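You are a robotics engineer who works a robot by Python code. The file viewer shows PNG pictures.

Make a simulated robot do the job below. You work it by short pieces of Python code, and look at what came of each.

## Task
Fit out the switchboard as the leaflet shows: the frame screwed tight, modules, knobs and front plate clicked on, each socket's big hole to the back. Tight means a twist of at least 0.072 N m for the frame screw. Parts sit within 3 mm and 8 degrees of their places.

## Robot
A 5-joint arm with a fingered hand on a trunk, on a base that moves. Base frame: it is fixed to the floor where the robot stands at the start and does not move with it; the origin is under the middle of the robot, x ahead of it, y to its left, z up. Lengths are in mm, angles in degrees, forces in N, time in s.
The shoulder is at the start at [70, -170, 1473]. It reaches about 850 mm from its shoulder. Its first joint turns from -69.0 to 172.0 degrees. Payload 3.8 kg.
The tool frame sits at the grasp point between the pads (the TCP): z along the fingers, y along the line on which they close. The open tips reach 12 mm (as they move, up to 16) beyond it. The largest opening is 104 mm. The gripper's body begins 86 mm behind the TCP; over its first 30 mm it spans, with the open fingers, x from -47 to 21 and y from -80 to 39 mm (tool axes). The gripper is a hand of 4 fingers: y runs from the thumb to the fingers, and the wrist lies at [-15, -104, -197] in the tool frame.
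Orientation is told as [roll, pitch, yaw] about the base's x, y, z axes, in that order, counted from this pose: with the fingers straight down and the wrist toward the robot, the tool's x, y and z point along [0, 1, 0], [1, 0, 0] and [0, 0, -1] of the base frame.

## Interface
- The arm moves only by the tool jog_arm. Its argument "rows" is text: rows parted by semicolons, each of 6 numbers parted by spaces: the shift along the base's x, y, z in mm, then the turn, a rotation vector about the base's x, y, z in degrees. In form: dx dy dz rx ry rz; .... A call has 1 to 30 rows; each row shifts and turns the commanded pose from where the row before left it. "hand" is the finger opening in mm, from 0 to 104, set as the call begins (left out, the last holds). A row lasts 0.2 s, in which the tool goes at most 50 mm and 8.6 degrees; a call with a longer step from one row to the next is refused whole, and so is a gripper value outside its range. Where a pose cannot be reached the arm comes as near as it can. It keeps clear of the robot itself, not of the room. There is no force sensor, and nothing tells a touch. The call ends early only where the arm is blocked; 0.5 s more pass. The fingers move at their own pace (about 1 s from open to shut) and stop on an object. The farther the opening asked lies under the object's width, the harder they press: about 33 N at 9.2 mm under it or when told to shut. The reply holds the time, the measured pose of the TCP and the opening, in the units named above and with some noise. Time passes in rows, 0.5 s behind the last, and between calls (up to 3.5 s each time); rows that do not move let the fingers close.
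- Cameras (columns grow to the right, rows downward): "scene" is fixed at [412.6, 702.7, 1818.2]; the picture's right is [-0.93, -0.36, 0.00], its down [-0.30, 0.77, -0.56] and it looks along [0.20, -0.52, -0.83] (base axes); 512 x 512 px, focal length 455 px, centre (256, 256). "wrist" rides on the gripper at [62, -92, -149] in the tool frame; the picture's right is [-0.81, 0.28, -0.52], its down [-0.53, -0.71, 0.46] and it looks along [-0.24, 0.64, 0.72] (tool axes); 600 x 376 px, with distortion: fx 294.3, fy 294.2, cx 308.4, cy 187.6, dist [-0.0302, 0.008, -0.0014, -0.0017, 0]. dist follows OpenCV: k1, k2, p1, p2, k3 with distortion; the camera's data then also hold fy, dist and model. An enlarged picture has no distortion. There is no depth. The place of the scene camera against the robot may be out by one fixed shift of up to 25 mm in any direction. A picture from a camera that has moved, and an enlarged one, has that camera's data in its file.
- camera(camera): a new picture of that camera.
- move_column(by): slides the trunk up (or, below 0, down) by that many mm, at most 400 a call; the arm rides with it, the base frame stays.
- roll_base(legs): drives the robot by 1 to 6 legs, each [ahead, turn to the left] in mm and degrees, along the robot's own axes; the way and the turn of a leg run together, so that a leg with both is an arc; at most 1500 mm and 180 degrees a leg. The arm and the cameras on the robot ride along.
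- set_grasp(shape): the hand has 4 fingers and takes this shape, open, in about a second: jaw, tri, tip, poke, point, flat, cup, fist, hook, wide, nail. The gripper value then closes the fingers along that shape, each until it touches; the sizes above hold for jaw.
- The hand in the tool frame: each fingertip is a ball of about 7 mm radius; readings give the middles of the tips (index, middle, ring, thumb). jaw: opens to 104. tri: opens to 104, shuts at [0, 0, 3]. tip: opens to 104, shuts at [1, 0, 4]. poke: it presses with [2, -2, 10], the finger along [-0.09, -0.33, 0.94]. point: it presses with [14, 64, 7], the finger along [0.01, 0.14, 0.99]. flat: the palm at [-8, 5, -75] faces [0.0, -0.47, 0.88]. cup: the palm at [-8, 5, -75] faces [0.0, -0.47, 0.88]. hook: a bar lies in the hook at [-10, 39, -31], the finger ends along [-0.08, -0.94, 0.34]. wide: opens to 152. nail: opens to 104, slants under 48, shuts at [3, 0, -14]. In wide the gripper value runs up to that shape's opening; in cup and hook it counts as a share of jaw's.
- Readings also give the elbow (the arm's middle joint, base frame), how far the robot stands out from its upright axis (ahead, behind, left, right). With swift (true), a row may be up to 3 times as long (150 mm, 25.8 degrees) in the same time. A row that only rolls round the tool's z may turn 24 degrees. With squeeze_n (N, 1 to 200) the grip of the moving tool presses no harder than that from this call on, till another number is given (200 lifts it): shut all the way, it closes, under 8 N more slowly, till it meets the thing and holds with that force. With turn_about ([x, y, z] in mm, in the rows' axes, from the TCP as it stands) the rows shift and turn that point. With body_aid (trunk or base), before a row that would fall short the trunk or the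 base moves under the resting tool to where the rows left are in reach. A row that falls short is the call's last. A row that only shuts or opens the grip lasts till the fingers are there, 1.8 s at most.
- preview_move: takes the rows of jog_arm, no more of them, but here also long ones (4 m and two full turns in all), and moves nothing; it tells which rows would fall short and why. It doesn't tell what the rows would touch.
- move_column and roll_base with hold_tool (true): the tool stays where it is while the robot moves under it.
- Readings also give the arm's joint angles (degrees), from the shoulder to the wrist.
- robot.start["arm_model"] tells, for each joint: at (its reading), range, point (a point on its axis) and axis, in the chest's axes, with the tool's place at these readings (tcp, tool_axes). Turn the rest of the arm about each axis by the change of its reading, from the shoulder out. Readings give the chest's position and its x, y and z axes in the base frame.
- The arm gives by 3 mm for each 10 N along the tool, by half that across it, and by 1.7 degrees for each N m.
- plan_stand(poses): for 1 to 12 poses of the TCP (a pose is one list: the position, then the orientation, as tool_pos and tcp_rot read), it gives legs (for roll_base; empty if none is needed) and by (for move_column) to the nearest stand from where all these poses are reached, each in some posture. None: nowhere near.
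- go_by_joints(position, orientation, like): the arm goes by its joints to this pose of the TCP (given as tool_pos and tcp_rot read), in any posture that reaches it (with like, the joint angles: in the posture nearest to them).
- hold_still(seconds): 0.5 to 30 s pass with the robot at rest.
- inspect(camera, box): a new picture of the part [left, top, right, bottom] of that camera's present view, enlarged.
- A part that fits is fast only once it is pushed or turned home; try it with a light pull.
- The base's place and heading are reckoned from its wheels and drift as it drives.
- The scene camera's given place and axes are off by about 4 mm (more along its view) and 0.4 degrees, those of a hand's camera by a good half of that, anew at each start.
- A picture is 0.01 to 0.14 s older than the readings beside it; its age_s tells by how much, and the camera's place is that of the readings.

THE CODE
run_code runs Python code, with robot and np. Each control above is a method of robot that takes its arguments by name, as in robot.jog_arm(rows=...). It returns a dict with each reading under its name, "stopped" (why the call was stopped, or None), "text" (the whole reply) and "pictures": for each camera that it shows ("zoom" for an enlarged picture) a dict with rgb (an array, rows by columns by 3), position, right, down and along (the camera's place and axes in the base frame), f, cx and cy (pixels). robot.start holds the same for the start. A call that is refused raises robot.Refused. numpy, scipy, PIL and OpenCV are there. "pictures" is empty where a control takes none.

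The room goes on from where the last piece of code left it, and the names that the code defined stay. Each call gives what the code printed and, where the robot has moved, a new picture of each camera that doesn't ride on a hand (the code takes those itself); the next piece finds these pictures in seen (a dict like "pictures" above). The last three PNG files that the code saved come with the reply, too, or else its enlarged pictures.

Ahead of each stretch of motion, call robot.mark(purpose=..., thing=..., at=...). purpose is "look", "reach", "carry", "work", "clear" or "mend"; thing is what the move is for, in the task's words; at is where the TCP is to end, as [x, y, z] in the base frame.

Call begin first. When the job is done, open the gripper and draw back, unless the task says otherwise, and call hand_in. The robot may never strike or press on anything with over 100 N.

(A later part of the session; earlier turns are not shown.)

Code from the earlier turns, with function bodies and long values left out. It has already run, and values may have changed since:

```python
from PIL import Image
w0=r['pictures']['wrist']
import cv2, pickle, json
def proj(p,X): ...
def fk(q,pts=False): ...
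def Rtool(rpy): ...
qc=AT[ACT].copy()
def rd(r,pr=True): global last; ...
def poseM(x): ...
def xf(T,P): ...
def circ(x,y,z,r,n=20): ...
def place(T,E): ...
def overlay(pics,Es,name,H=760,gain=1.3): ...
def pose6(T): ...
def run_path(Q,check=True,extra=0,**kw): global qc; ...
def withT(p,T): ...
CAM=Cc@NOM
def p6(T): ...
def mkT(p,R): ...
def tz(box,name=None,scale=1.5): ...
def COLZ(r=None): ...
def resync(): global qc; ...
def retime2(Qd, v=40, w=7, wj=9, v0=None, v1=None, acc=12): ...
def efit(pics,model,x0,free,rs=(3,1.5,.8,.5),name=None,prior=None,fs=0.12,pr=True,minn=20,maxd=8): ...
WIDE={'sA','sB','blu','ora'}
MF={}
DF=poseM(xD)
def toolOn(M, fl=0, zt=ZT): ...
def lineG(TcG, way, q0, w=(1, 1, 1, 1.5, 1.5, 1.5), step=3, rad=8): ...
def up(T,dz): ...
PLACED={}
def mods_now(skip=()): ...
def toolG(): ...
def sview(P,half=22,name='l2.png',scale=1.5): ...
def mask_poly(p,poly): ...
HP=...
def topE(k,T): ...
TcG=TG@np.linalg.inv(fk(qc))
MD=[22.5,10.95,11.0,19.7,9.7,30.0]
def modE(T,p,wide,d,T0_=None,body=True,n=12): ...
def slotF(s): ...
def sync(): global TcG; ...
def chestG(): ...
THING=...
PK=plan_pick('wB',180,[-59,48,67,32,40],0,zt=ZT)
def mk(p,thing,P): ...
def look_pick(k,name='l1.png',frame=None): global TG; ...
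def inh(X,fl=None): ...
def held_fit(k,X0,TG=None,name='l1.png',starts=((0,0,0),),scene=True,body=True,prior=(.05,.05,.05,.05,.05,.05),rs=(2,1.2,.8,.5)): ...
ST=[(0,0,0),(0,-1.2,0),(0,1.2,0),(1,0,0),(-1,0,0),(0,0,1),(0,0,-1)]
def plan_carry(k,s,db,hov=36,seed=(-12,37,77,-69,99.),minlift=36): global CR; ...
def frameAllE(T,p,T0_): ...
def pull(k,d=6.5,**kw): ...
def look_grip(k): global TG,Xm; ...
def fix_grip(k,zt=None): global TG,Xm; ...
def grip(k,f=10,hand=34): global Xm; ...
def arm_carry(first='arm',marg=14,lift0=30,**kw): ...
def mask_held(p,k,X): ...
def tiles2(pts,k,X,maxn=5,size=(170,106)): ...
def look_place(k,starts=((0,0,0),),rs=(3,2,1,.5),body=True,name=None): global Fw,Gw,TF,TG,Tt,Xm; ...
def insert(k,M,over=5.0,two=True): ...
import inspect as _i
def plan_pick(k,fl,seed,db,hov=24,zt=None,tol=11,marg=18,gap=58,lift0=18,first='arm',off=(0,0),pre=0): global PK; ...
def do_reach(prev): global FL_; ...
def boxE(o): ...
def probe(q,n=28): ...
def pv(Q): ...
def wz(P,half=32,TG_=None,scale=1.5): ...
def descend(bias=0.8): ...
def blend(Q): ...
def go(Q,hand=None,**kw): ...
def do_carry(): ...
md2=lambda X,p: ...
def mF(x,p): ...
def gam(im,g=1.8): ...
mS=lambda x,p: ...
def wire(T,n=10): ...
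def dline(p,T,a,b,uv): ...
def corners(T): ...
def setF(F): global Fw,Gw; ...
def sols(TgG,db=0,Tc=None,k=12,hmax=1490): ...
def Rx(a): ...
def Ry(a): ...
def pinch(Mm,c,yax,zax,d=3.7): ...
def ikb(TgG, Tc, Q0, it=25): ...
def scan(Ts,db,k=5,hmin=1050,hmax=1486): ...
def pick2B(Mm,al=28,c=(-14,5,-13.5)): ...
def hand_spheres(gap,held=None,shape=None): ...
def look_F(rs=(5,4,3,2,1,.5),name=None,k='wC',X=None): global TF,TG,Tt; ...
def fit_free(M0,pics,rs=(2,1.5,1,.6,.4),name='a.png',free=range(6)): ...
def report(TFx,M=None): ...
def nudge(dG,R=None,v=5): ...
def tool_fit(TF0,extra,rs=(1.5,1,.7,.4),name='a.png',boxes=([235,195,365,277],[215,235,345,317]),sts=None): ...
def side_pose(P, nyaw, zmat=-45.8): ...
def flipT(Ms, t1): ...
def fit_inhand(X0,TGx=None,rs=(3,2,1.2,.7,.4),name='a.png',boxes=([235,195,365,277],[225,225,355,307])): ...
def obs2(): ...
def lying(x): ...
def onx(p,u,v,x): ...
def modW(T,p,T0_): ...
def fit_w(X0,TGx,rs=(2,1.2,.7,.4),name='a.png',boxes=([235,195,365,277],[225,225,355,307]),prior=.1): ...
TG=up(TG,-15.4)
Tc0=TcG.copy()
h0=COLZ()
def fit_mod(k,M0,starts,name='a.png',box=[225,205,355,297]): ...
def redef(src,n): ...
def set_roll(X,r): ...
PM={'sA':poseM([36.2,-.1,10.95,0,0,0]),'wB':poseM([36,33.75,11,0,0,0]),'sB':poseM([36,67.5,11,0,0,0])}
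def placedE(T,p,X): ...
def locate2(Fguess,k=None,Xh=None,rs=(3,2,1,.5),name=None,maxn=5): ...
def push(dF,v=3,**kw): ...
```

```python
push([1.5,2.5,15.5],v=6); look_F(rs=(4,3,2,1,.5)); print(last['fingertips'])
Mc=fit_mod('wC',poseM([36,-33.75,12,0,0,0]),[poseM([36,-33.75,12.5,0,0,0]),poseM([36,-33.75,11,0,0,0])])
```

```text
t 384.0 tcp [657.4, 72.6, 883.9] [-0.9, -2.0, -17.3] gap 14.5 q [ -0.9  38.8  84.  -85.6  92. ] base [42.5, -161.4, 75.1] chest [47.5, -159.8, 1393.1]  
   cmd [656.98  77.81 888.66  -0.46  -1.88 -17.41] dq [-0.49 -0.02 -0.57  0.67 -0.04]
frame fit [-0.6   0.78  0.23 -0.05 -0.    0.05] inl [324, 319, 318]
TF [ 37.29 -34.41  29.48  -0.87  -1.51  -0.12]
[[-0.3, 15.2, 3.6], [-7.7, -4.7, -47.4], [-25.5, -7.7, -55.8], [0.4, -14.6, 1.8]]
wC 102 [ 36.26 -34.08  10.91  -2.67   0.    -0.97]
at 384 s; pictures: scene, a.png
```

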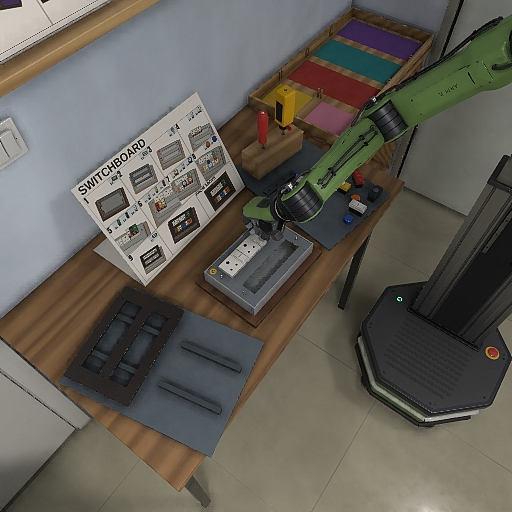

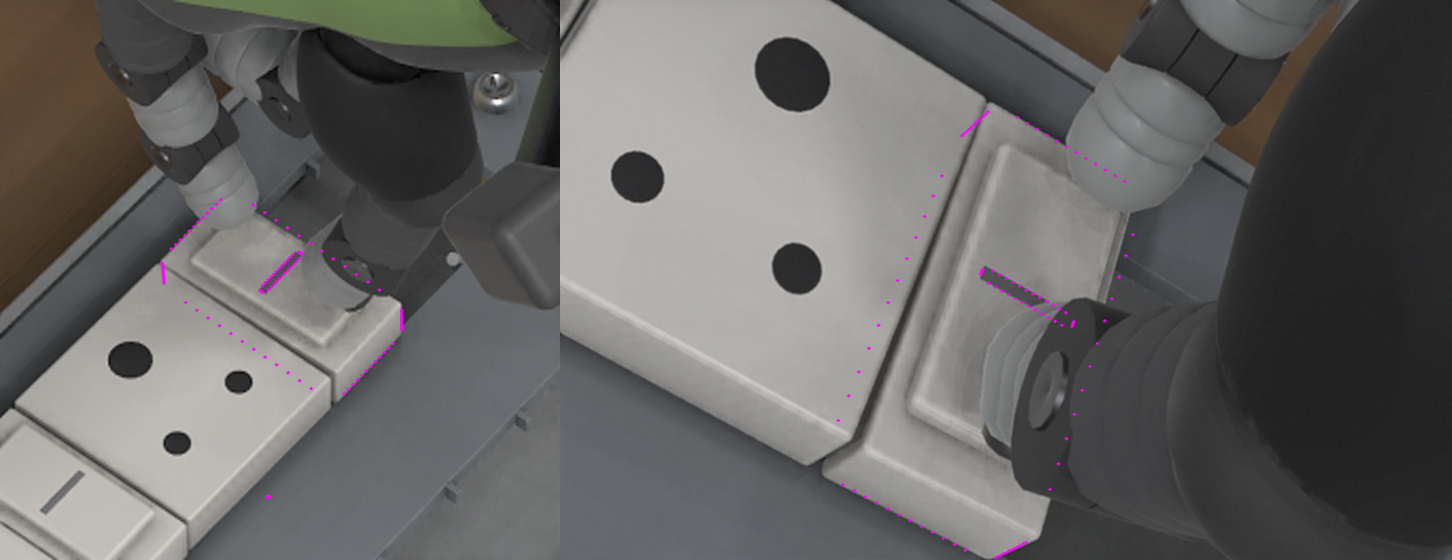

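```python
def pull_test(k,s,zt=12.4,d=6.5):
    P=slotF(s)[:3,3]; mk('work',THING[k],xf(DF,[P[0]+.7,P[1],zt+d])); sync(); B=DF@mkT(np.array([P[0]+.6,P[1]-.3,zt]),Rtool([0,0,0])); Qd=lineG(TcG,[B],qc,step=1,rad=3)
    Qr=retime2(Qd,v=7,w=3,v0=3,v1=3); run_path(np.vstack([[Qr[0]],Qr]),hand=54,squeeze_n=10); look_F(rs=(3,2,1,.5))
    r=rd(robot.jog_arm(rows='0 0 0 0 0 0',hand=37,squeeze_n=4)); print(r['fingertips']); resync()
    Tc=chestG(); Qd=lineG(Tc,[up(Tc@fk(qc),d)],qc,step=1); run_path(retime2(Qd,v=3,w=2,v0=3,v1=2.5)); print(last['fingertips']); look_F(rs=(3,2,1,.5))
    S0=slotF(s); return fit_mod(k,up(S0,1),[S0,up(S0,2),up(S0,4.5)])
Mc=pull_test('wC','B4')
```

```text
t 385.9 tcp [657.5, 74.2, 867.3] [0.1, -0.7, -17.3] gap 52.9 q [ -0.8  37.8  81.  -81.8  92.6] base [42.5, -161.4, 75.1] chest [47.5, -159.9, 1393.1]  
   cmd [656.72  73.7  866.57  -0.09  -0.75 -17.21] dq [-0.1   0.09  0.04  0.18  0.28]
frame fit [-1.07 -0.95  0.08  0.06 -0.04 -0.07] inl [368, 363, 363]
TF [ 36.47 -33.77  11.92   0.22  -0.4   -0.18]
t 387.0 tcp [657.5, 74.3, 867.3] [0.2, -0.7, -17.3] gap 41.1 q [ -0.9  37.8  81.  -81.8  92.6] base [42.5, -161.4, 75.2] chest [47.6, -159.8, 1393.1]  
[[0.3, 26.2, 4.0], [-8.2, -3.6, -49.5], [-24.0, -7.4, -59.3], [0.3, -28.0, 1.7]]
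t 388.1 tcp [656.6, 75.5, 873.6] [-0.2, -1.3, -17.3] gap 36.0 q [ -0.7  38.1  82.  -83.3  92.3] base [42.5, -161.5, 75.1] chest [47.1, -160.0, 1393.2]  
   cmd [656.85  72.87 872.98  -0.    -1.27 -17.34] dq [ 0.42 -0.12 -0.32 -0.25 -0.42]
[[1.1, 22.9, 3.5], [-7.7, -2.8, -54.6], [-25.3, -6.1, -61.9], [-0.4, -23.7, 3.2]]
frame fit [ 0.25  1.37 -0.22 -0.07 -0.05  0.03] inl [356, 356, 353]
TF [ 36.35 -33.05  19.14  -0.12  -0.74  -0.19]
wC 94 [ 36.07 -33.69  11.19  -0.27   0.31   1.02]
at 388 s; pictures: scene, a.png
```

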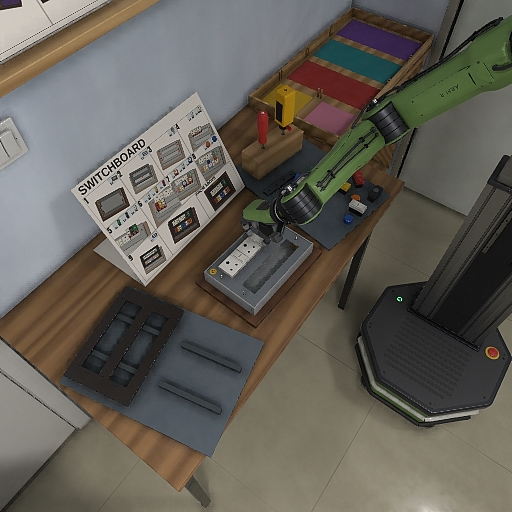

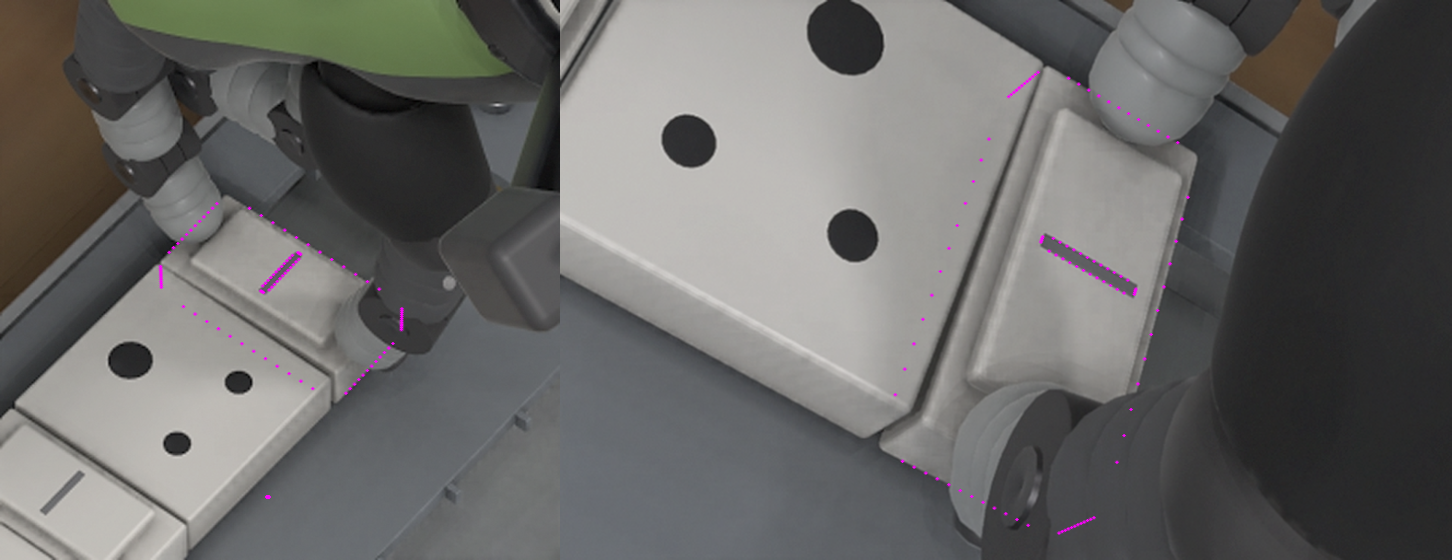

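```python
PLACED['wC']=slotF('B4'); PM['wC']=poseM([36.1,-33.7,11.05,0,0,.9]); frameAllE.c.clear()
def opts(k,s,dbs,fls=(0,180)):
    global Tc0,h0
    Tc0=chestG(); h0=COLZ(); M=poseM(MF[k]); Ts=[toolOn(M,f) for f in fls]+[DF@toolOn(slotF(s))]
    for db in dbs:
        Q_,h_,m_=scan(Ts,db,k=8,hmax=1520); print(db,' | '.join('%s h%d m%d'%(q.round(0).astype(int),h,m) if m>=0 else '-' for q,h,m in zip(Q_,h_,m_)))
print(COLZ()); opts('blk','B5',range(-240,61,30))
```

```text
1395.0
-240 - | [-51  60 117 -31  65] h1342 m14 | -
-210 - | [-50  50 110 -25  55] h1382 m15 | -
-180 - | [-49  43 103 -18  47] h1421 m16 | -
-150 - | [-48  37  95 -11  41] h1455 m17 | -
-120 - | [-47  33  87  -4  37] h1484 m18 | [  22   40   85 -103   78] h1232 m11
-90 - | [-47  30  80   3  34] h1508 m19 | [ 13  38  82 -94  84] h1308 m21
-60 - | - | [  6  38  81 -87  88] h1355 m27
-30 - | - | [  1  37  80 -83  91] h1389 m32
0 - | - | [ -4  37  80 -79  94] h1415 m36
30 - | - | [ -9  38  81 -75  97] h1436 m39
60 - | - | [-14  38  82 -72 100] h1451 m42
at 388 s; pictures: none, as the robot has not moved
```

```python
P=plan_pick('blk',180,[-48,37,95,-11,41],-150,first='arm',hov=22); print(); P=plan_pick('blk',180,[-48,37,95,-11,41],-150,first='roll',hov=22)
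```

```text
[ -1.  38.  82. -83.  92.] [ 28. -42.  80.] [-0.2 -0.7 -3.3]
[ -8.  40.  88. -76.  88.] [ 20. -53.  74.] [ 0.1 -1.9  8.4]
[-16.  42.  93. -68.  84.] [  7. -67.  69.] [-0.3 -2.8 20.5]
[-23.  44.  96. -59.  79.] [ -8. -86.  62.] [-1.1 -2.8 32.7]
[-30.  46.  99. -49.  74.] [ -27. -110.   52.] [-1.9 -1.9 44.7]
[-37.  47. 100. -40.  68.] [ -50. -138.   42.] [-2.3 -0.4 56.5]
[-43.  47. 101. -31.  61.] [ -76. -169.   30.] [-1.8  1.  67.5]
[-47.  45. 101. -22.  54.] [-103. -204.   18.] [-0.6  1.7 76.8]
[-51.  42. 100. -14.  46.] [-131. -241.    7.] [ 0.8  1.3 84.2]
[-51.  42. 100. -14.  46.] [-131. -241.    7.] [ 0.8  1.3 84.2]
{'box': 17, 'wA': 22, 'kb': 28}
roll {'wA': 6, 'blk': 7, 'kb': 27}
down {'wA': 24, 'blk': 11}
pre 61.0 post 0.0 ideal 61.0 pick [-48.  37.  95. -11.  41.] hover [-51.  42. 100. -14.  46.] [-132.82 -390.92    6.62    0.82    1.28   84.18] grasp [-132.83 -391.24  -15.06    0.      0.     83.54]

[ -1.  38.  82. -83.  92.] [  26. -191.   80.] [-0.2 -0.7 -3.3]
[ -7.  39.  87. -76.  88.] [  18. -202.   72.] [ 0.1 -1.7  7.7]
[-15.  42.  92. -68.  84.] [   8. -215.   71.] [-0.2 -3.1 20.1]
[-22.  44.  96. -59.  80.] [  -6. -232.   65.] [-0.9 -3.3 32.2]
[-28.  45.  97. -50.  75.] [ -24. -252.   52.] [-1.4 -2.4 42.9]
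[-35.  47.  99. -41.  70.] [ -39. -274.   47.] [-2.3 -1.8 55. ]
[-42.  50. 102. -31.  63.] [ -63. -301.   47.] [-3.1 -0.6 69.1]
[-48.  49. 103. -22.  55.] [ -96. -340.   34.] [-1.8  0.8 79.8]
[-51.  42. 100. -14.  46.] [-133. -391.    7.] [ 0.8  1.3 84.2]
[-51.  42. 100. -14.  46.] [-133. -391.    7.] [ 0.8  1.3 84.2]
{'wA': 18, 'blk': 11}
roll {}
down {'wA': 24, 'blk': 11}
pre 61.0 post 0.0 ideal 61.0 pick [-48.  37.  95. -11.  41.] hover [-51.  42. 100. -14.  46.] [-132.82 -390.92    6.62    0.82    1.28   84.18] grasp [-132.83 -391.24  -15.06    0.      0.     83.54]
at 388 s; pictures: none, as the robot has not moved
```

```python
do_reach('white switch'); look_pick('blk')
w=robot.camera(camera='wrist')['pictures']['wrist']; Image.fromarray(w['rgb']).resize((1200,752),Image.LANCZOS).save('b.png')
```

```text
t 389.1 tcp [657.1, 74.3, 872.4] [-0.3, -1.2, -17.3] gap 55.5 q [ -0.7  38.1  81.9 -83.1  92.3] base [42.5, -161.4, 75.2] chest [47.3, -159.9, 1393.1]  
t 390.4 tcp [656.0, 73.2, 935.1] [-0.2, -1.2, -17.3] gap 56.0 q [ -0.7  38.   81.7 -82.9  92.3] base [42.5, -161.5, 75.2] chest [47.9, -158.6, 1454.6]  
t 391.9 tcp [618.4, -68.0, 932.2] [-0.3, -1.1, -17.2] gap 56.0 q [ -0.7  38.1  81.8 -82.9  92.3] base [8.5, -304.2, 75.3] chest [8.5, -302.6, 1455.6]  
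t 395.5 tcp [415.7, -226.5, 861.1] [0.5, 1.3, 70.1] gap 56.0 q [-51.5  41.8  99.9 -13.8  46.3] base [8.5, -304.2, 75.3] chest [8.0, -305.1, 1455.5]  
   cmd [ 415.36 -225.67  861.6     0.36    1.35   70.27] dq [-0.07  0.2  -0.08  0.21  0.41]
fit [-0.74  0.29 -0.94  0.    0.   -0.13] n 153 inl 114 rms 0.098 sd [0.06 0.05 0.04 0.01]
['blk'] read [-132.43 -392.1     6.26    1.02    1.29   84.07] 
seen [-131.69 -392.39    7.21    1.02    1.29   84.2 ] 
goal [-132.83 -391.24  -15.06    0.      0.     83.53]
at 396 s; pictures: scene, l1.png, b.png
```

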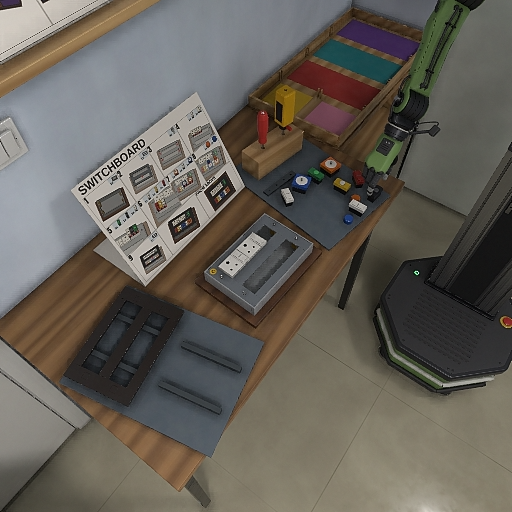

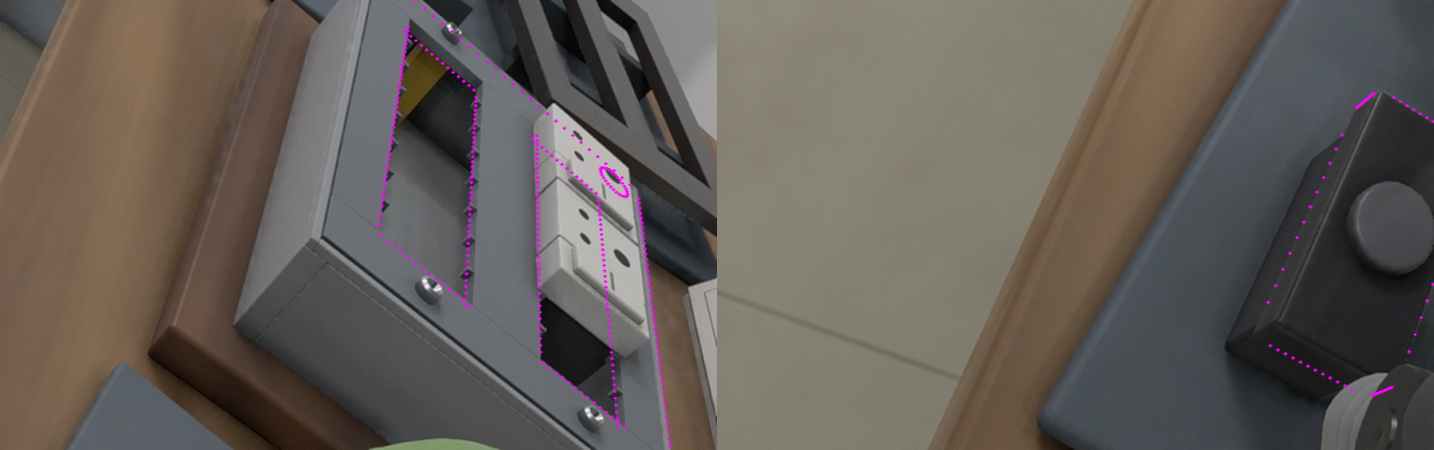

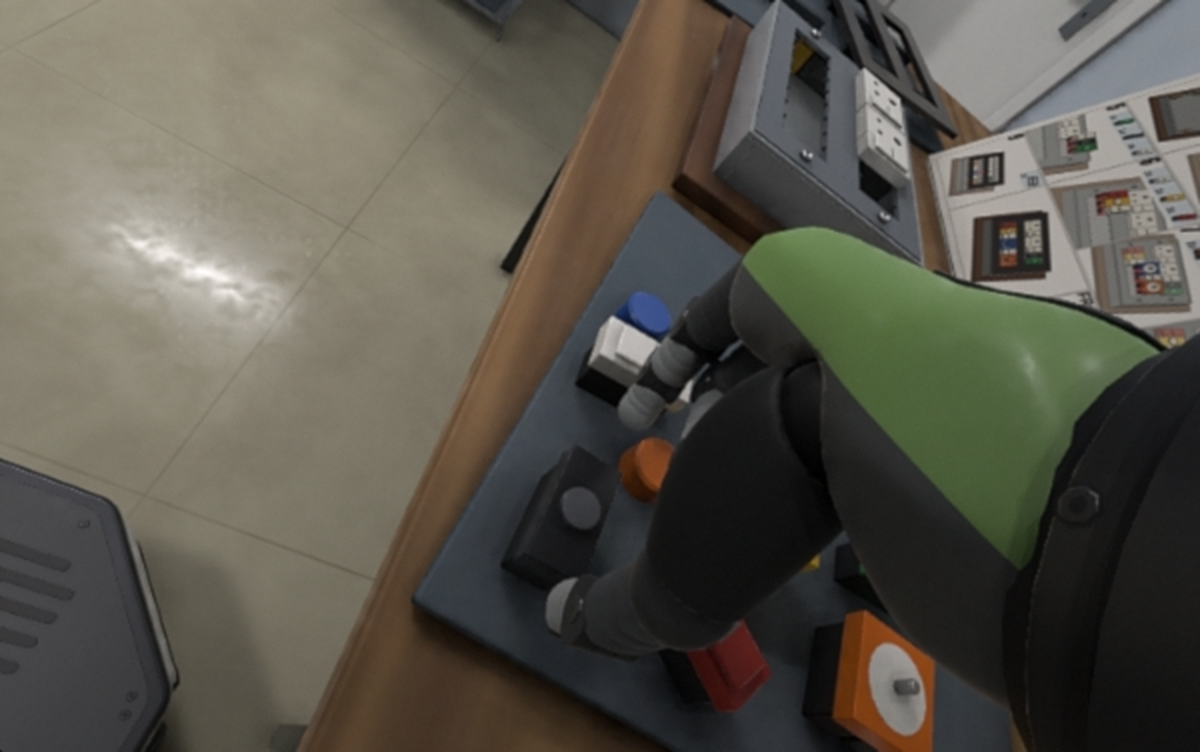

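```python
def btn(T,p,T0_,R=7.5,zt=2.6,rho=.6,n=28):
    # far half of the button's top rim, near half of its foot
    c=xf(np.linalg.inv(T0_),p['position']); a=np.linspace(0,2*np.pi,n,endpoint=False); nr=np.c_[np.cos(a),np.sin(a)]; f=nr@(c[:2]/np.linalg.norm(c[:2])); E=circ(0,0,zt,R,n); E[f>0,2]=0
    E=place(T,E); E[np.abs(f)<.25]=np.r_[p['position']-1e3*np.array(p['along']),1,0,0]; return E
sB_=sview(MF['blk'][:3]-[0,0,10],half=14,name=None,scale=2); M0=poseM(MF['blk'])
x=efit([sB_],lambda x,p:modE(poseM(x),p,False,MD,T0_=M0,n=20),MF['blk'],(0,1,5),rs=(2,1.2,.7,.5)); Mb=poseM(x)
zb=mask_poly(tz([235,215,335,300],None,1.5),HP); X0=np.linalg.inv(TG)@Mb; res=[]
for d in [(0,0,0),(2,0,0),(-2,0,0),(0,2,0),(0,-2,0),(0,0,2),(0,0,-2)]:
    x=efit([zb],lambda x,p:modE(X0@poseM(x),p,False,MD,T0_=X0,n=20),np.r_[d,0,0,0.],(0,1,2,5),rs=(2,1.2,.7,.4),pr=False); res.append((efit.n,x))
res.sort(key=lambda r:-r[0]); print(res[:4]); X1=X0@poseM(res[0][1])
overlay([sB_,zb],[np.vstack([modE(T,p,False,MD,n=20),btn(T,p,T)]) for T,p in((Mb,sB_),(X1,zb))],'a.png',H=700,gain=1.9); print(pose6(Mb@np.linalg.inv(X1)))
```

```text
fit [-132.92 -392.06  -15.86    0.      0.    -97.09] n 175 inl 115 rms 0.123 sd [0.02 0.04 0.1 ]
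[(82, array([ 2.07, -1.02,  2.92,  0.  ,  0.  ,  0.2 ])), (82, array([ 2.07, -1.03,  2.93,  0.  ,  0.  ,  0.21])), (82, array([ 2.07, -1.02,  2.92,  0.  ,  0.  ,  0.2 ])), (82, array([ 2.07, -1.03,  2.93,  0.  ,  0.  ,  0.21]))]
[-130.41 -390.47    4.29    1.02    1.29   84.  ]
at 396 s; pictures: a.png
```

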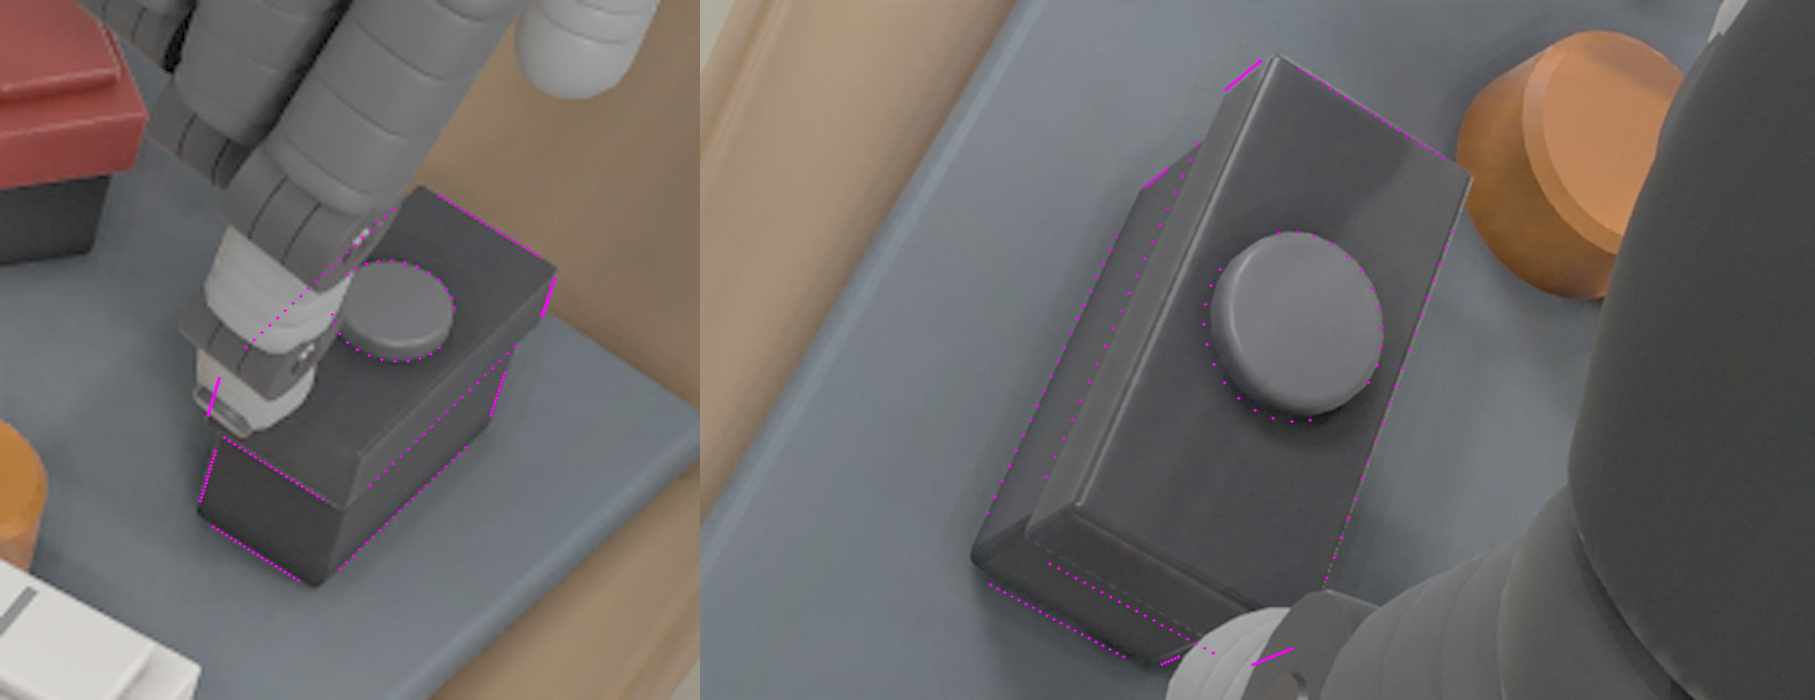

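```python
MF['blk']=p6(Mb); HPt=[(306,208),(310,190),(330,150),(365,122),(600,112),(600,376),(500,376),(420,300),(330,335),(270,325),(270,285),(321,268),(323,245),(332,222)]
def visible(P,poly=None):
    base=withT({k:v for k,v in w0.items() if k!='rgb'},CAM); ok=(P-CAM[:3,3])@CAM[:3,2]>40; uv=np.atleast_2d(proj(base,P)); ok&=(uv[:,0]>3)&(uv[:,0]<597)&(uv[:,1]>3)&(uv[:,1]<373)
    ok&=np.array([cv2.pointPolygonTest(np.array(HPt,np.float32),(float(u[0]),float(u[1])),False)<0 if o else False for u,o in zip(uv,ok)]); return ok,uv
def cover(uv,maxn,size=(170,106)):
    xs,ys=np.meshgrid(np.arange(0,601-size[0],10),np.arange(0,377-size[1],10)); xs=xs.ravel()[:,None]; ys=ys.ravel()[:,None]; out=[]
    while len(uv)>6 and len(out)<maxn:
        I=(uv[:,0]>xs+4)&(uv[:,0]<xs+size[0]-4)&(uv[:,1]>ys+4)&(uv[:,1]<ys+size[1]-4); b=I.sum(1).argmax(); x,y=int(xs[b,0]),int(ys[b,0]); out.append(mask_poly(tz([x,y,x+size[0],y+size[1]],scale=1.5),HPt)); uv=uv[~I[b]]
    return out
def topM(k,T,p,T0_): return topE(k,T)+([btn(T,p,T0_)] if k in('blk','yel','grn') else [])
def see_all(TG,k=None,rs=(3,2,1,.5),name='l1.png',skip=()):
    X=np.linalg.inv(TG); M={j:m for j,m in mods_now(skip).items() if j not in PLACED}; c={'position':CAM[:3,3],'along':CAM[:3,2]}
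    M={j:m for j,m in M.items() if visible(modE(X@m,c,j in WIDE,MD,body=False)[:,:3])[0].sum()>15}
    def model(T,p): return np.vstack([e for j in M for e in [modE(T@M[j],p,j in WIDE,MD,T0_=X@M[j],body=j==k)]+topM(j,T@M[j],p,X@M[j])]+[frameAllE(T@DF,p,X@DF),placedE(T@DF,p,X@DF)])
    ok,uv=visible(model(X,c)[:,:3]); ps=cover(uv[ok],5)
    if k is not None: ps=[mask_poly(tz([235,200,355,300],None,1.5),HP)]+ps
    C=mkT(TG[:3,3]*[1,1,0],np.eye(3)); Ci=np.linalg.inv(C); Xf=lambda x:X@C@poseM(x)@Ci; md=lambda x,p:model(Xf(x),p); u=TG[:3,:3]@(-CAM[:3,3]/np.linalg.norm(CAM[:3,3])); res=[]
    for i,d in enumerate([np.zeros(3),2*u,-2*u]+[np.array(a,float) for a in((2,0,0),(-2,0,0),(0,2,0),(0,-2,0))]):
        try: x=efit(ps,md,np.r_[d,0,0,0.],(0,1,2,5),rs=rs,pr=False,maxd=10); x=efit(ps,md,x,range(6),rs=(.6,.4),prior=lambda y:y[3:5]*1.5,pr=False); res.append((efit.n,x))
        except RuntimeError: continue
        if i==2 and len(res)==3 and np.ptp([r[1][:3] for r in res],axis=0).max()<.2: break
    res.sort(key=lambda r:-r[0]); x=res[0][1]; print(list(M),'fit',x,[r[0] for r in res])
    if name: overlay(ps[:2],[md(x,p) for p in ps[:2]],name,H=500,gain=1.6)
    return np.linalg.inv(Xf(x))
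def look_pick(k,name='l1.png',frame=None):
    global TG
    Tr=toolG(); TG=see_all(Tr,k,name=name); print('read',pose6(Tr),'\nseen',pose6(TG),'\ngoal',pose6(PK['Tp']))
PK['Tp']=toolOn(poseM(MF['blk']),180,PK['zt']); look_pick('blk')
```

```text
['wA', 'red', 'blk', 'ora'] fit [-0.95 -0.42 -0.22  0.14  0.38 -0.06] [537, 532, 520]
read [-132.43 -392.1     6.26    1.02    1.29   84.07] 
seen [-131.53 -391.67    6.49    0.63    1.38   84.12] 
goal [-132.83 -391.36  -15.06    0.      0.     82.91]
at 396 s; pictures: l1.png
```

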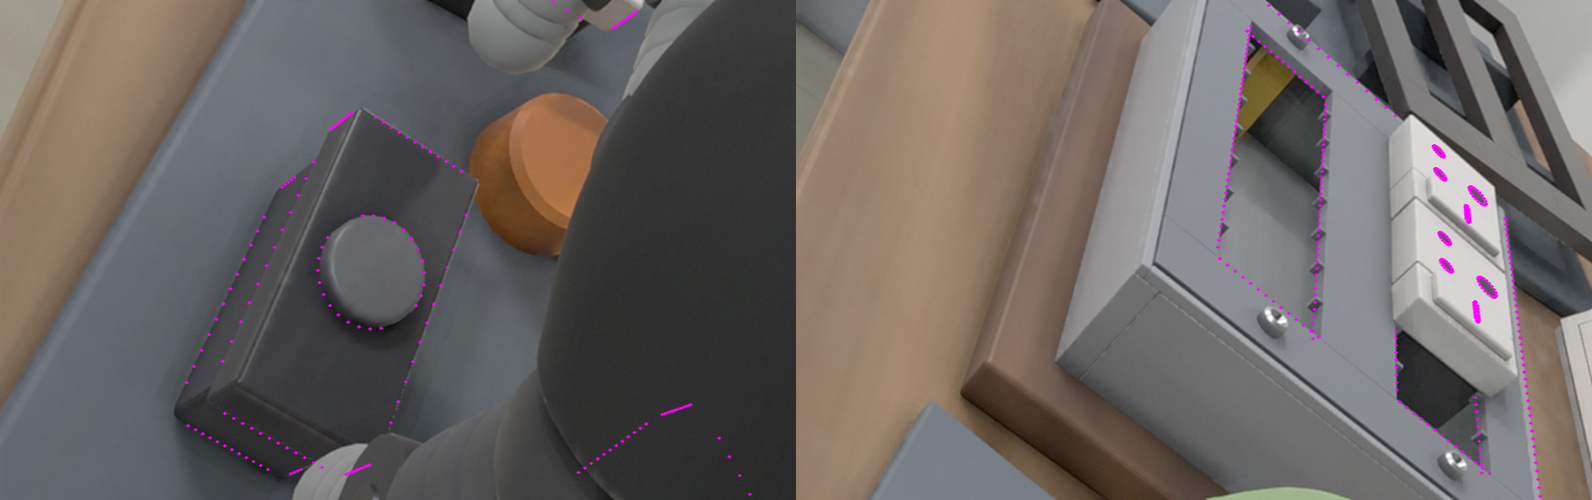

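```python
src=_i.getsource(held_fit).replace("topE(k,X@poseM(x))","topM(k,X@poseM(x),p,X)").replace("k[0]=='w'","(k[0]=='w' or k=='red')"); redef(src,'hf2')
src=_i.getsource(fit_mod).replace("topE(k,Mi@poseM(x))","topM(k,Mi@poseM(x),p,Mi)"); redef(src,'fm2')
descend(0.4); look_grip('blk')
```

```text
end [-132.83 -391.34  -15.48    0.07    0.09   82.97]
t 396.6 tcp [412.7, -226.3, 839.7] [0.2, 0.2, 68.9] gap 56.0 q [-48.4  37.1  95.3 -11.5  42.2] base [8.5, -304.2, 75.3] chest [8.2, -305.0, 1455.5]  
   cmd [ 415.03 -225.1   839.91   -0.01    0.03   69.  ] dq [-0.29  0.13  0.47 -0.3   0.31]
['wA', 'red', 'blk'] fit [-1.62  0.65  0.59  0.16  0.44  0.04] [767, 765, 764, 757, 742, 726, 553]
read [-135.42 -391.1   -14.02    0.72    0.1    82.92] 
seen [-133.69 -391.79  -14.59    0.26    0.2    82.88] 
goal [-132.83 -391.36  -15.06    0.      0.     82.91]
n 90 sd [0.15 0.08 0.2  0.04 0.04 0.13]
by neighbours [-0.53  0.8  -1.26  0.26  0.2   0.04] own [-0.61  0.81 -1.34  0.26  0.21  0.09]
at 397 s; pictures: scene, l1.png
```

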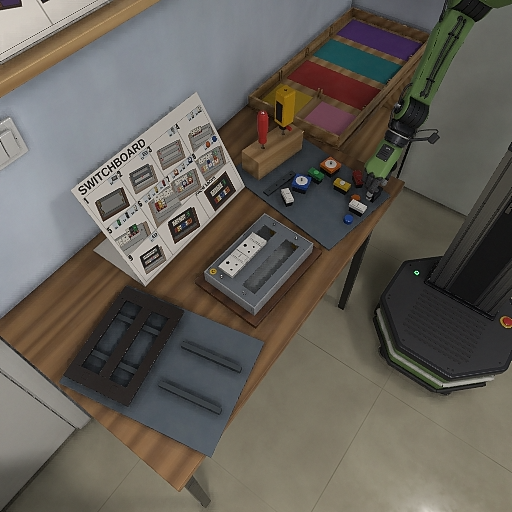

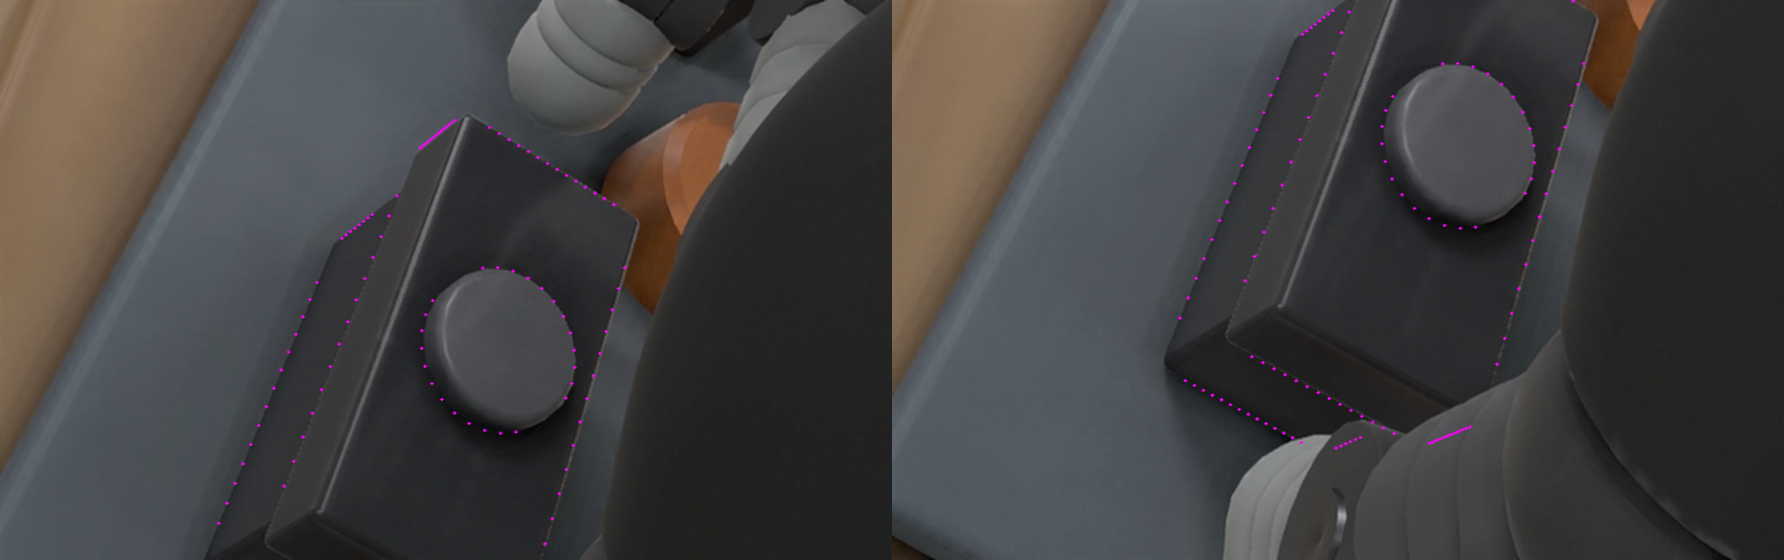

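```python
grip('blk',f=9,hand=37)
plan_carry('blk','B5',130,minlift=36); arm_carry('arm',marg=16,lift0=40)
```

```text
t 398.1 tcp [412.7, -226.6, 839.7] [0.2, 0.3, 68.9] gap 38.6 q [-48.4  37.1  95.3 -11.5  42.2] base [8.5, -304.2, 75.3] chest [8.3, -305.0, 1455.5]  
[[-0.8, 26.4, 4.3], [-7.5, -3.7, -51.8], [-24.3, -7.0, -60.1], [-0.6, -28.5, 3.5]]
n 97 sd [0.18 0.14 0.29 0.14 0.19 0.11]
in hand [-0.47  1.38 -2.85 -0.39  0.55 -0.62]
lift 31.0 then -51.9 h place 1412 [ -0.  37.  81. -82.  91.] [ 26.25 -61.61  49.7   -0.55  -0.34  -2.57]
[-50.  39.  97. -13.  44.] [-134. -392.   25.] [ 0.6  0.7 83.1]
[-46.  42.  99. -21.  52.] [-106. -355.   37.] [-0.6  1.2 76. ]
[-41.  44.  99. -30.  60.] [ -79. -320.   50.] [-1.6  0.7 67.1]
[-36.  45.  98. -39.  67.] [ -53. -288.   62.] [-2.1 -0.4 56.5]
[-29.  44.  97. -48.  73.] [ -30. -260.   73.] [-1.8 -1.8 45. ]
[-22.  43.  94. -57.  78.] [ -11. -235.   83.] [-1.1 -2.6 33.2]
[-15.  41.  91. -66.  83.] [   5. -216.   91.] [-0.4 -2.5 21.2]
[ -8.  39.  86. -74.  87.] [  17. -202.   96.] [-0.1 -1.6  9.1]
[ -0.  37.  81. -82.  91.] [  25. -192.  102.] [-0.6 -0.3 -2.6]
[ -0.  37.  81. -82.  91.] [  25. -192.  102.] [-0.6 -0.3 -2.6]
{'red': 28, 'wA': 19, 'ko': 29}
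roll {}
at 398 s; pictures: scene, l1.png
```

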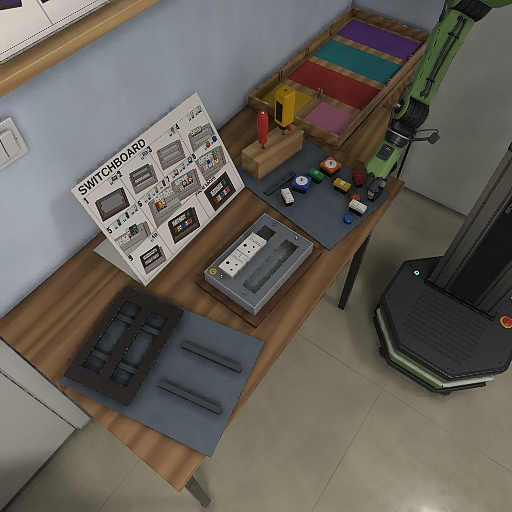

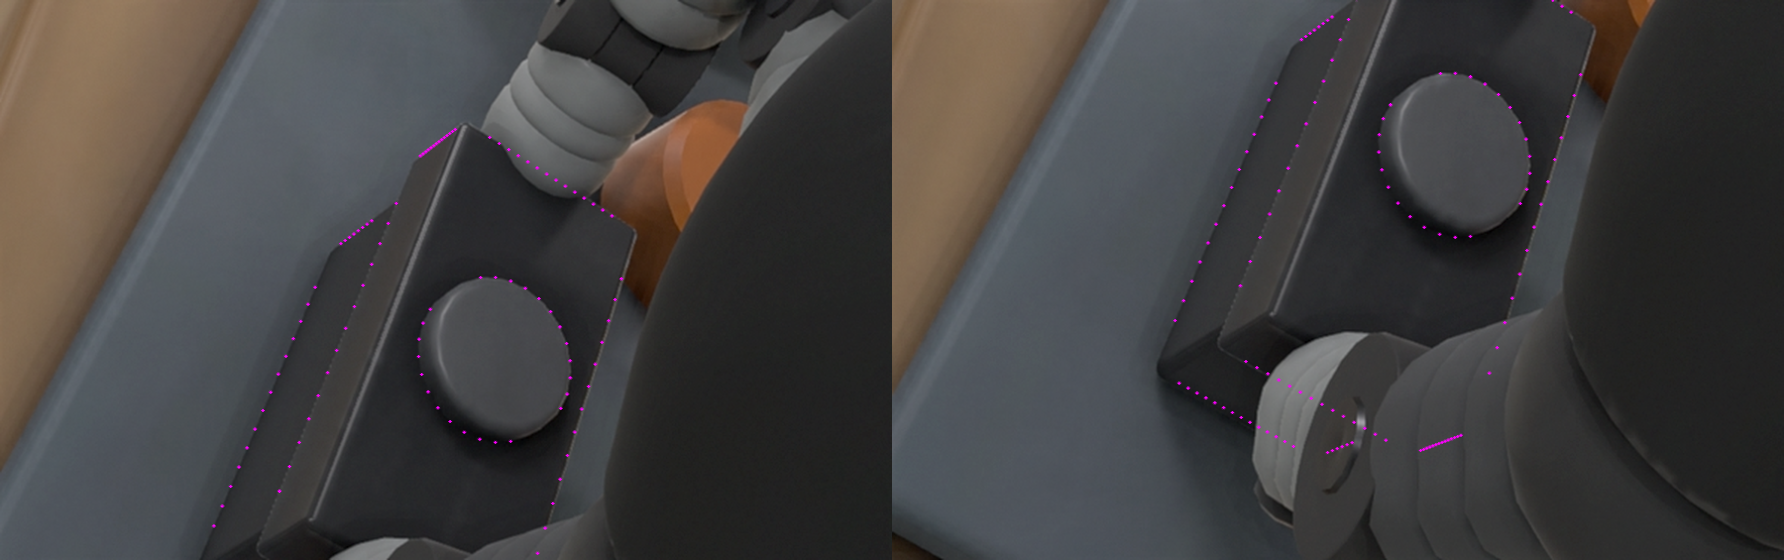

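```python
TG=see_all(toolG(),None,name=None,skip=('blk',)); print(pose6(TG))
Xm=held_fit('blk',np.linalg.inv(TG)@poseM(MF['blk']),TG,starts=ST,scene=True,prior=(.05,.05,.05,.3,.3,.05)); print(inh(Xm),p6(TG@Xm))
```

```text
['wA', 'red'] fit [-1.63  0.57  0.63  0.16  0.44  0.04] [605, 602, 578, 576, 575, 574, 534]
[-133.63 -391.98  -14.58    0.24    0.25   82.91]
n 165 sd [0.04 0.04 0.04 0.1  0.18 0.09]
[ 0.61  0.62 -1.2   0.14  0.14 -0.56] [-133.18 -393.37  -15.78   -0.1    -0.11  -97.65]
at 398 s; pictures: l1.png
```

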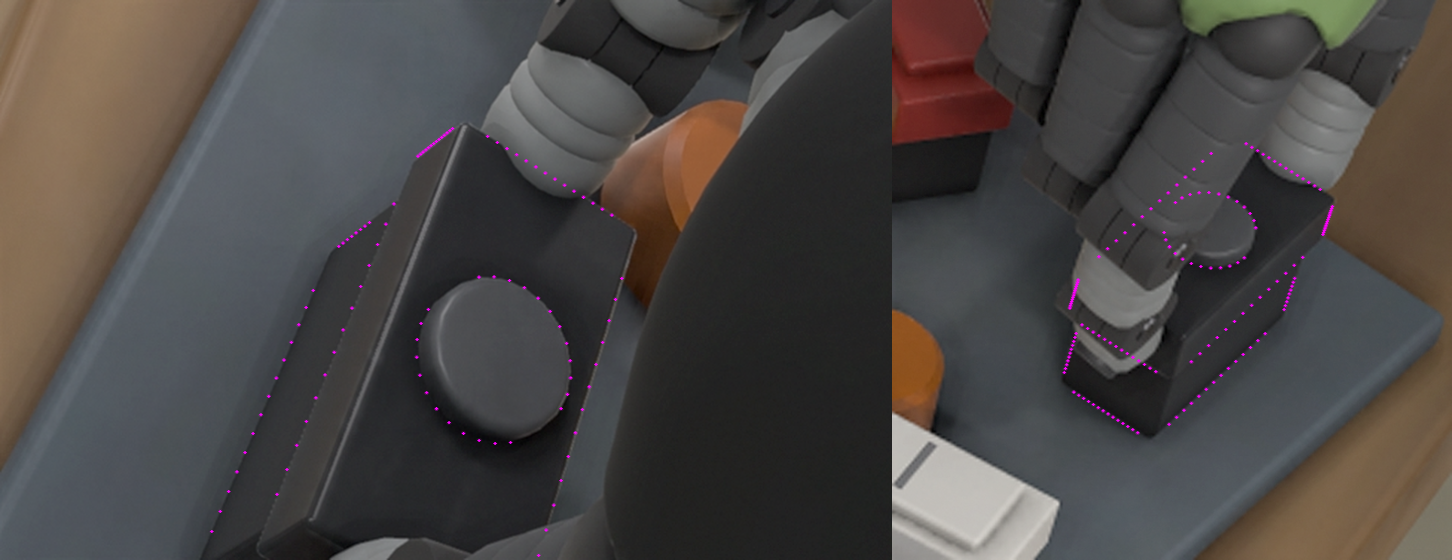

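```python
def still_held(k):
    X=held_fit(k,Xm,None,scene=False,prior=(.3,.3,.5,.3,.3,.1),name=None); d=p6(np.linalg.inv(Xm)@X); print('held',d)
    if np.abs(d[:3]).max()>2.5 or np.abs(d[3:]).max()>4: raise RuntimeError('shifted in hand')
src=_i.getsource(do_carry).replace("if CR['lift']: col(CR['lift'])","if CR['lift']: col(CR['lift']); still_held(CR['k'])"); redef(src,'dc3')
plan_carry('blk','B5',130,minlift=36); arm_carry('arm',marg=18,lift0=44); do_carry(); M=look_place('blk',starts=ST,rs=(5,4,3,2,1,.5),name='a.png')
```

```text
lift 31.0 then -56.1 h place 1408 [ -1.  38.  81. -82.  92.] [ 27.28 -62.44  48.06  -0.02  -0.78  -2.63]
[-50.  40.  98. -13.  45.] [-134. -392.   29.] [ 0.7  1.  83.3]
[-46.  43.  99. -21.  53.] [-106. -356.   41.] [-0.5  1.4 76.2]
[-42.  45. 100. -30.  61.] [ -79. -321.   53.] [-1.6  0.9 67.2]
[-36.  46.  99. -39.  68.] [ -53. -289.   65.] [-2.1 -0.3 56.5]
[-30.  45.  98. -48.  74.] [ -31. -262.   76.] [-1.9 -1.7 45. ]
[-23.  43.  95. -57.  79.] [ -11. -238.   85.] [-1.1 -2.7 33.2]
[-16.  41.  92. -66.  83.] [   4. -218.   93.] [-0.3 -2.7 21.1]
[ -8.  39.  87. -74.  88.] [  17. -204.   98.] [ 0.1 -1.9  9.1]
[ -1.  38.  81. -82.  92.] [  26. -192.  104.] [-0.  -0.8 -2.6]
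[ -1.  38.  81. -82.  92.] [  26. -192.  104.] [-0.  -0.8 -2.6]
{'wA': 24}
roll {}
t 399.2 tcp [413.5, -226.1, 870.3] [0.3, 0.3, 68.9] gap 39.6 q [-48.6  37.2  95.6 -11.8  42.3] base [8.5, -304.2, 75.3] chest [9.2, -305.5, 1485.1]  
n 104 sd [0.12 0.09 0.17 0.12 0.16 0.11]
held [-0.05  0.23 -0.42  0.18  0.3   0.05]
t 402.9 tcp [617.6, -71.6, 958.1] [-0.1, -0.8, -16.6] gap 37.3 q [ -1.   37.8  81.2 -81.7  92.1] base [8.5, -304.2, 75.3] chest [8.8, -305.5, 1485.1]  
   cmd [617.01 -70.98 959.     0.04  -0.86 -16.62] dq [ 0.12 -0.04 -0.25  0.05 -0.18]
t 404.3 tcp [650.8, 54.9, 958.9] [0.0, -0.9, -16.6] gap 37.3 q [ -1.   37.9  81.4 -81.8  92.1] base [43.8, -179.1, 75.3] chest [40.8, -181.7, 1484.9]  
t 405.5 tcp [650.3, 56.6, 903.1] [-0.1, -0.9, -16.4] gap 37.3 q [ -1.   37.9  81.3 -81.7  92. ] base [43.8, -179.1, 75.3] chest [41.4, -177.8, 1429.4]  
frame fit [-0.73  1.09  1.47 -0.01  0.02  0.07] inl [370, 370, 364]
n 61 sd [0.14 0.13 0.19 0.2  0.38 0.23]
in hand [ 0.41 -3.79 -2.25  3.62 -3.3  -0.72] 
module [ 35.43 -49.17  46.23  -3.64   2.75  -0.12] foot [ 33.99 -51.07  16.32] slot [ 36.   -56.25]
at 406 s; pictures: scene, a.png, l1.png
```

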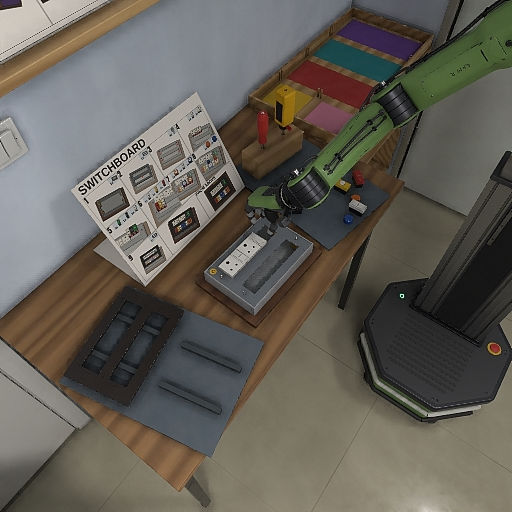

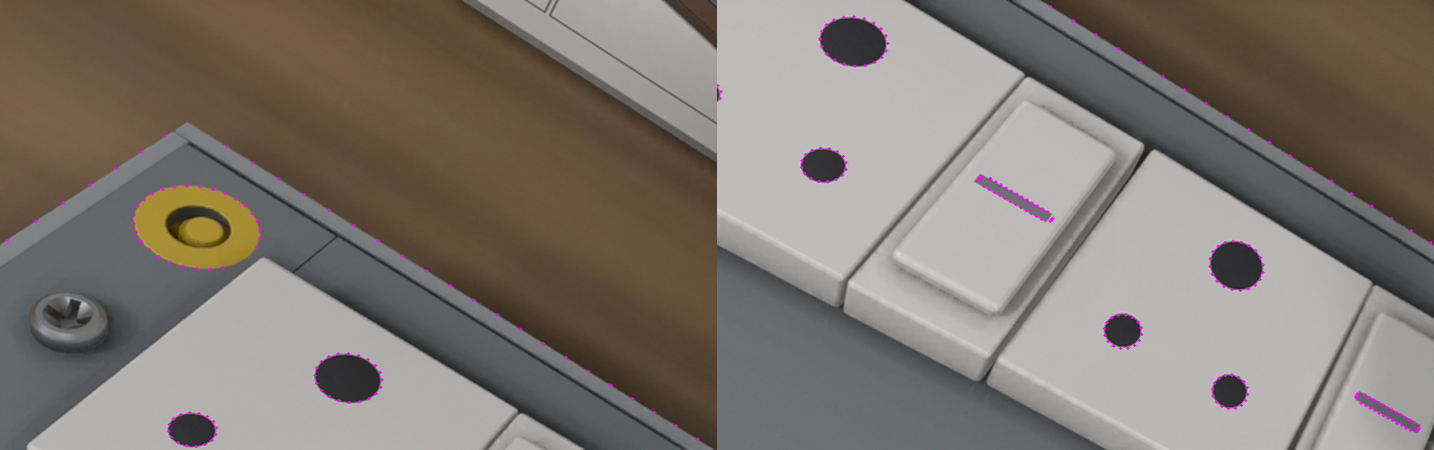

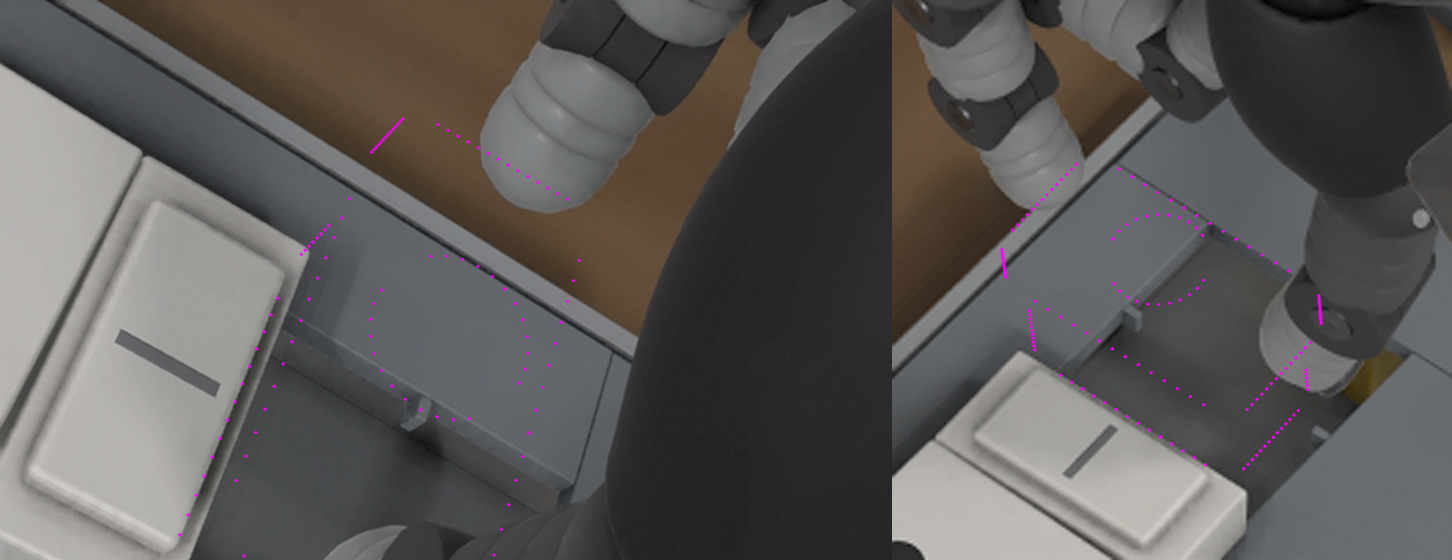

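```python
p=sview(np.array([-40,-310,-40.]),half=62,name=None,scale=2); Image.fromarray(gam(p['rgb'],1.4)).save('a.png')
p=robot.camera(camera='scene')['pictures']['scene']; Image.fromarray(p['rgb']).resize((1024,1024),Image.LANCZOS).save('b.png')
```

```text
at 406 s; pictures: a.png, b.png
```

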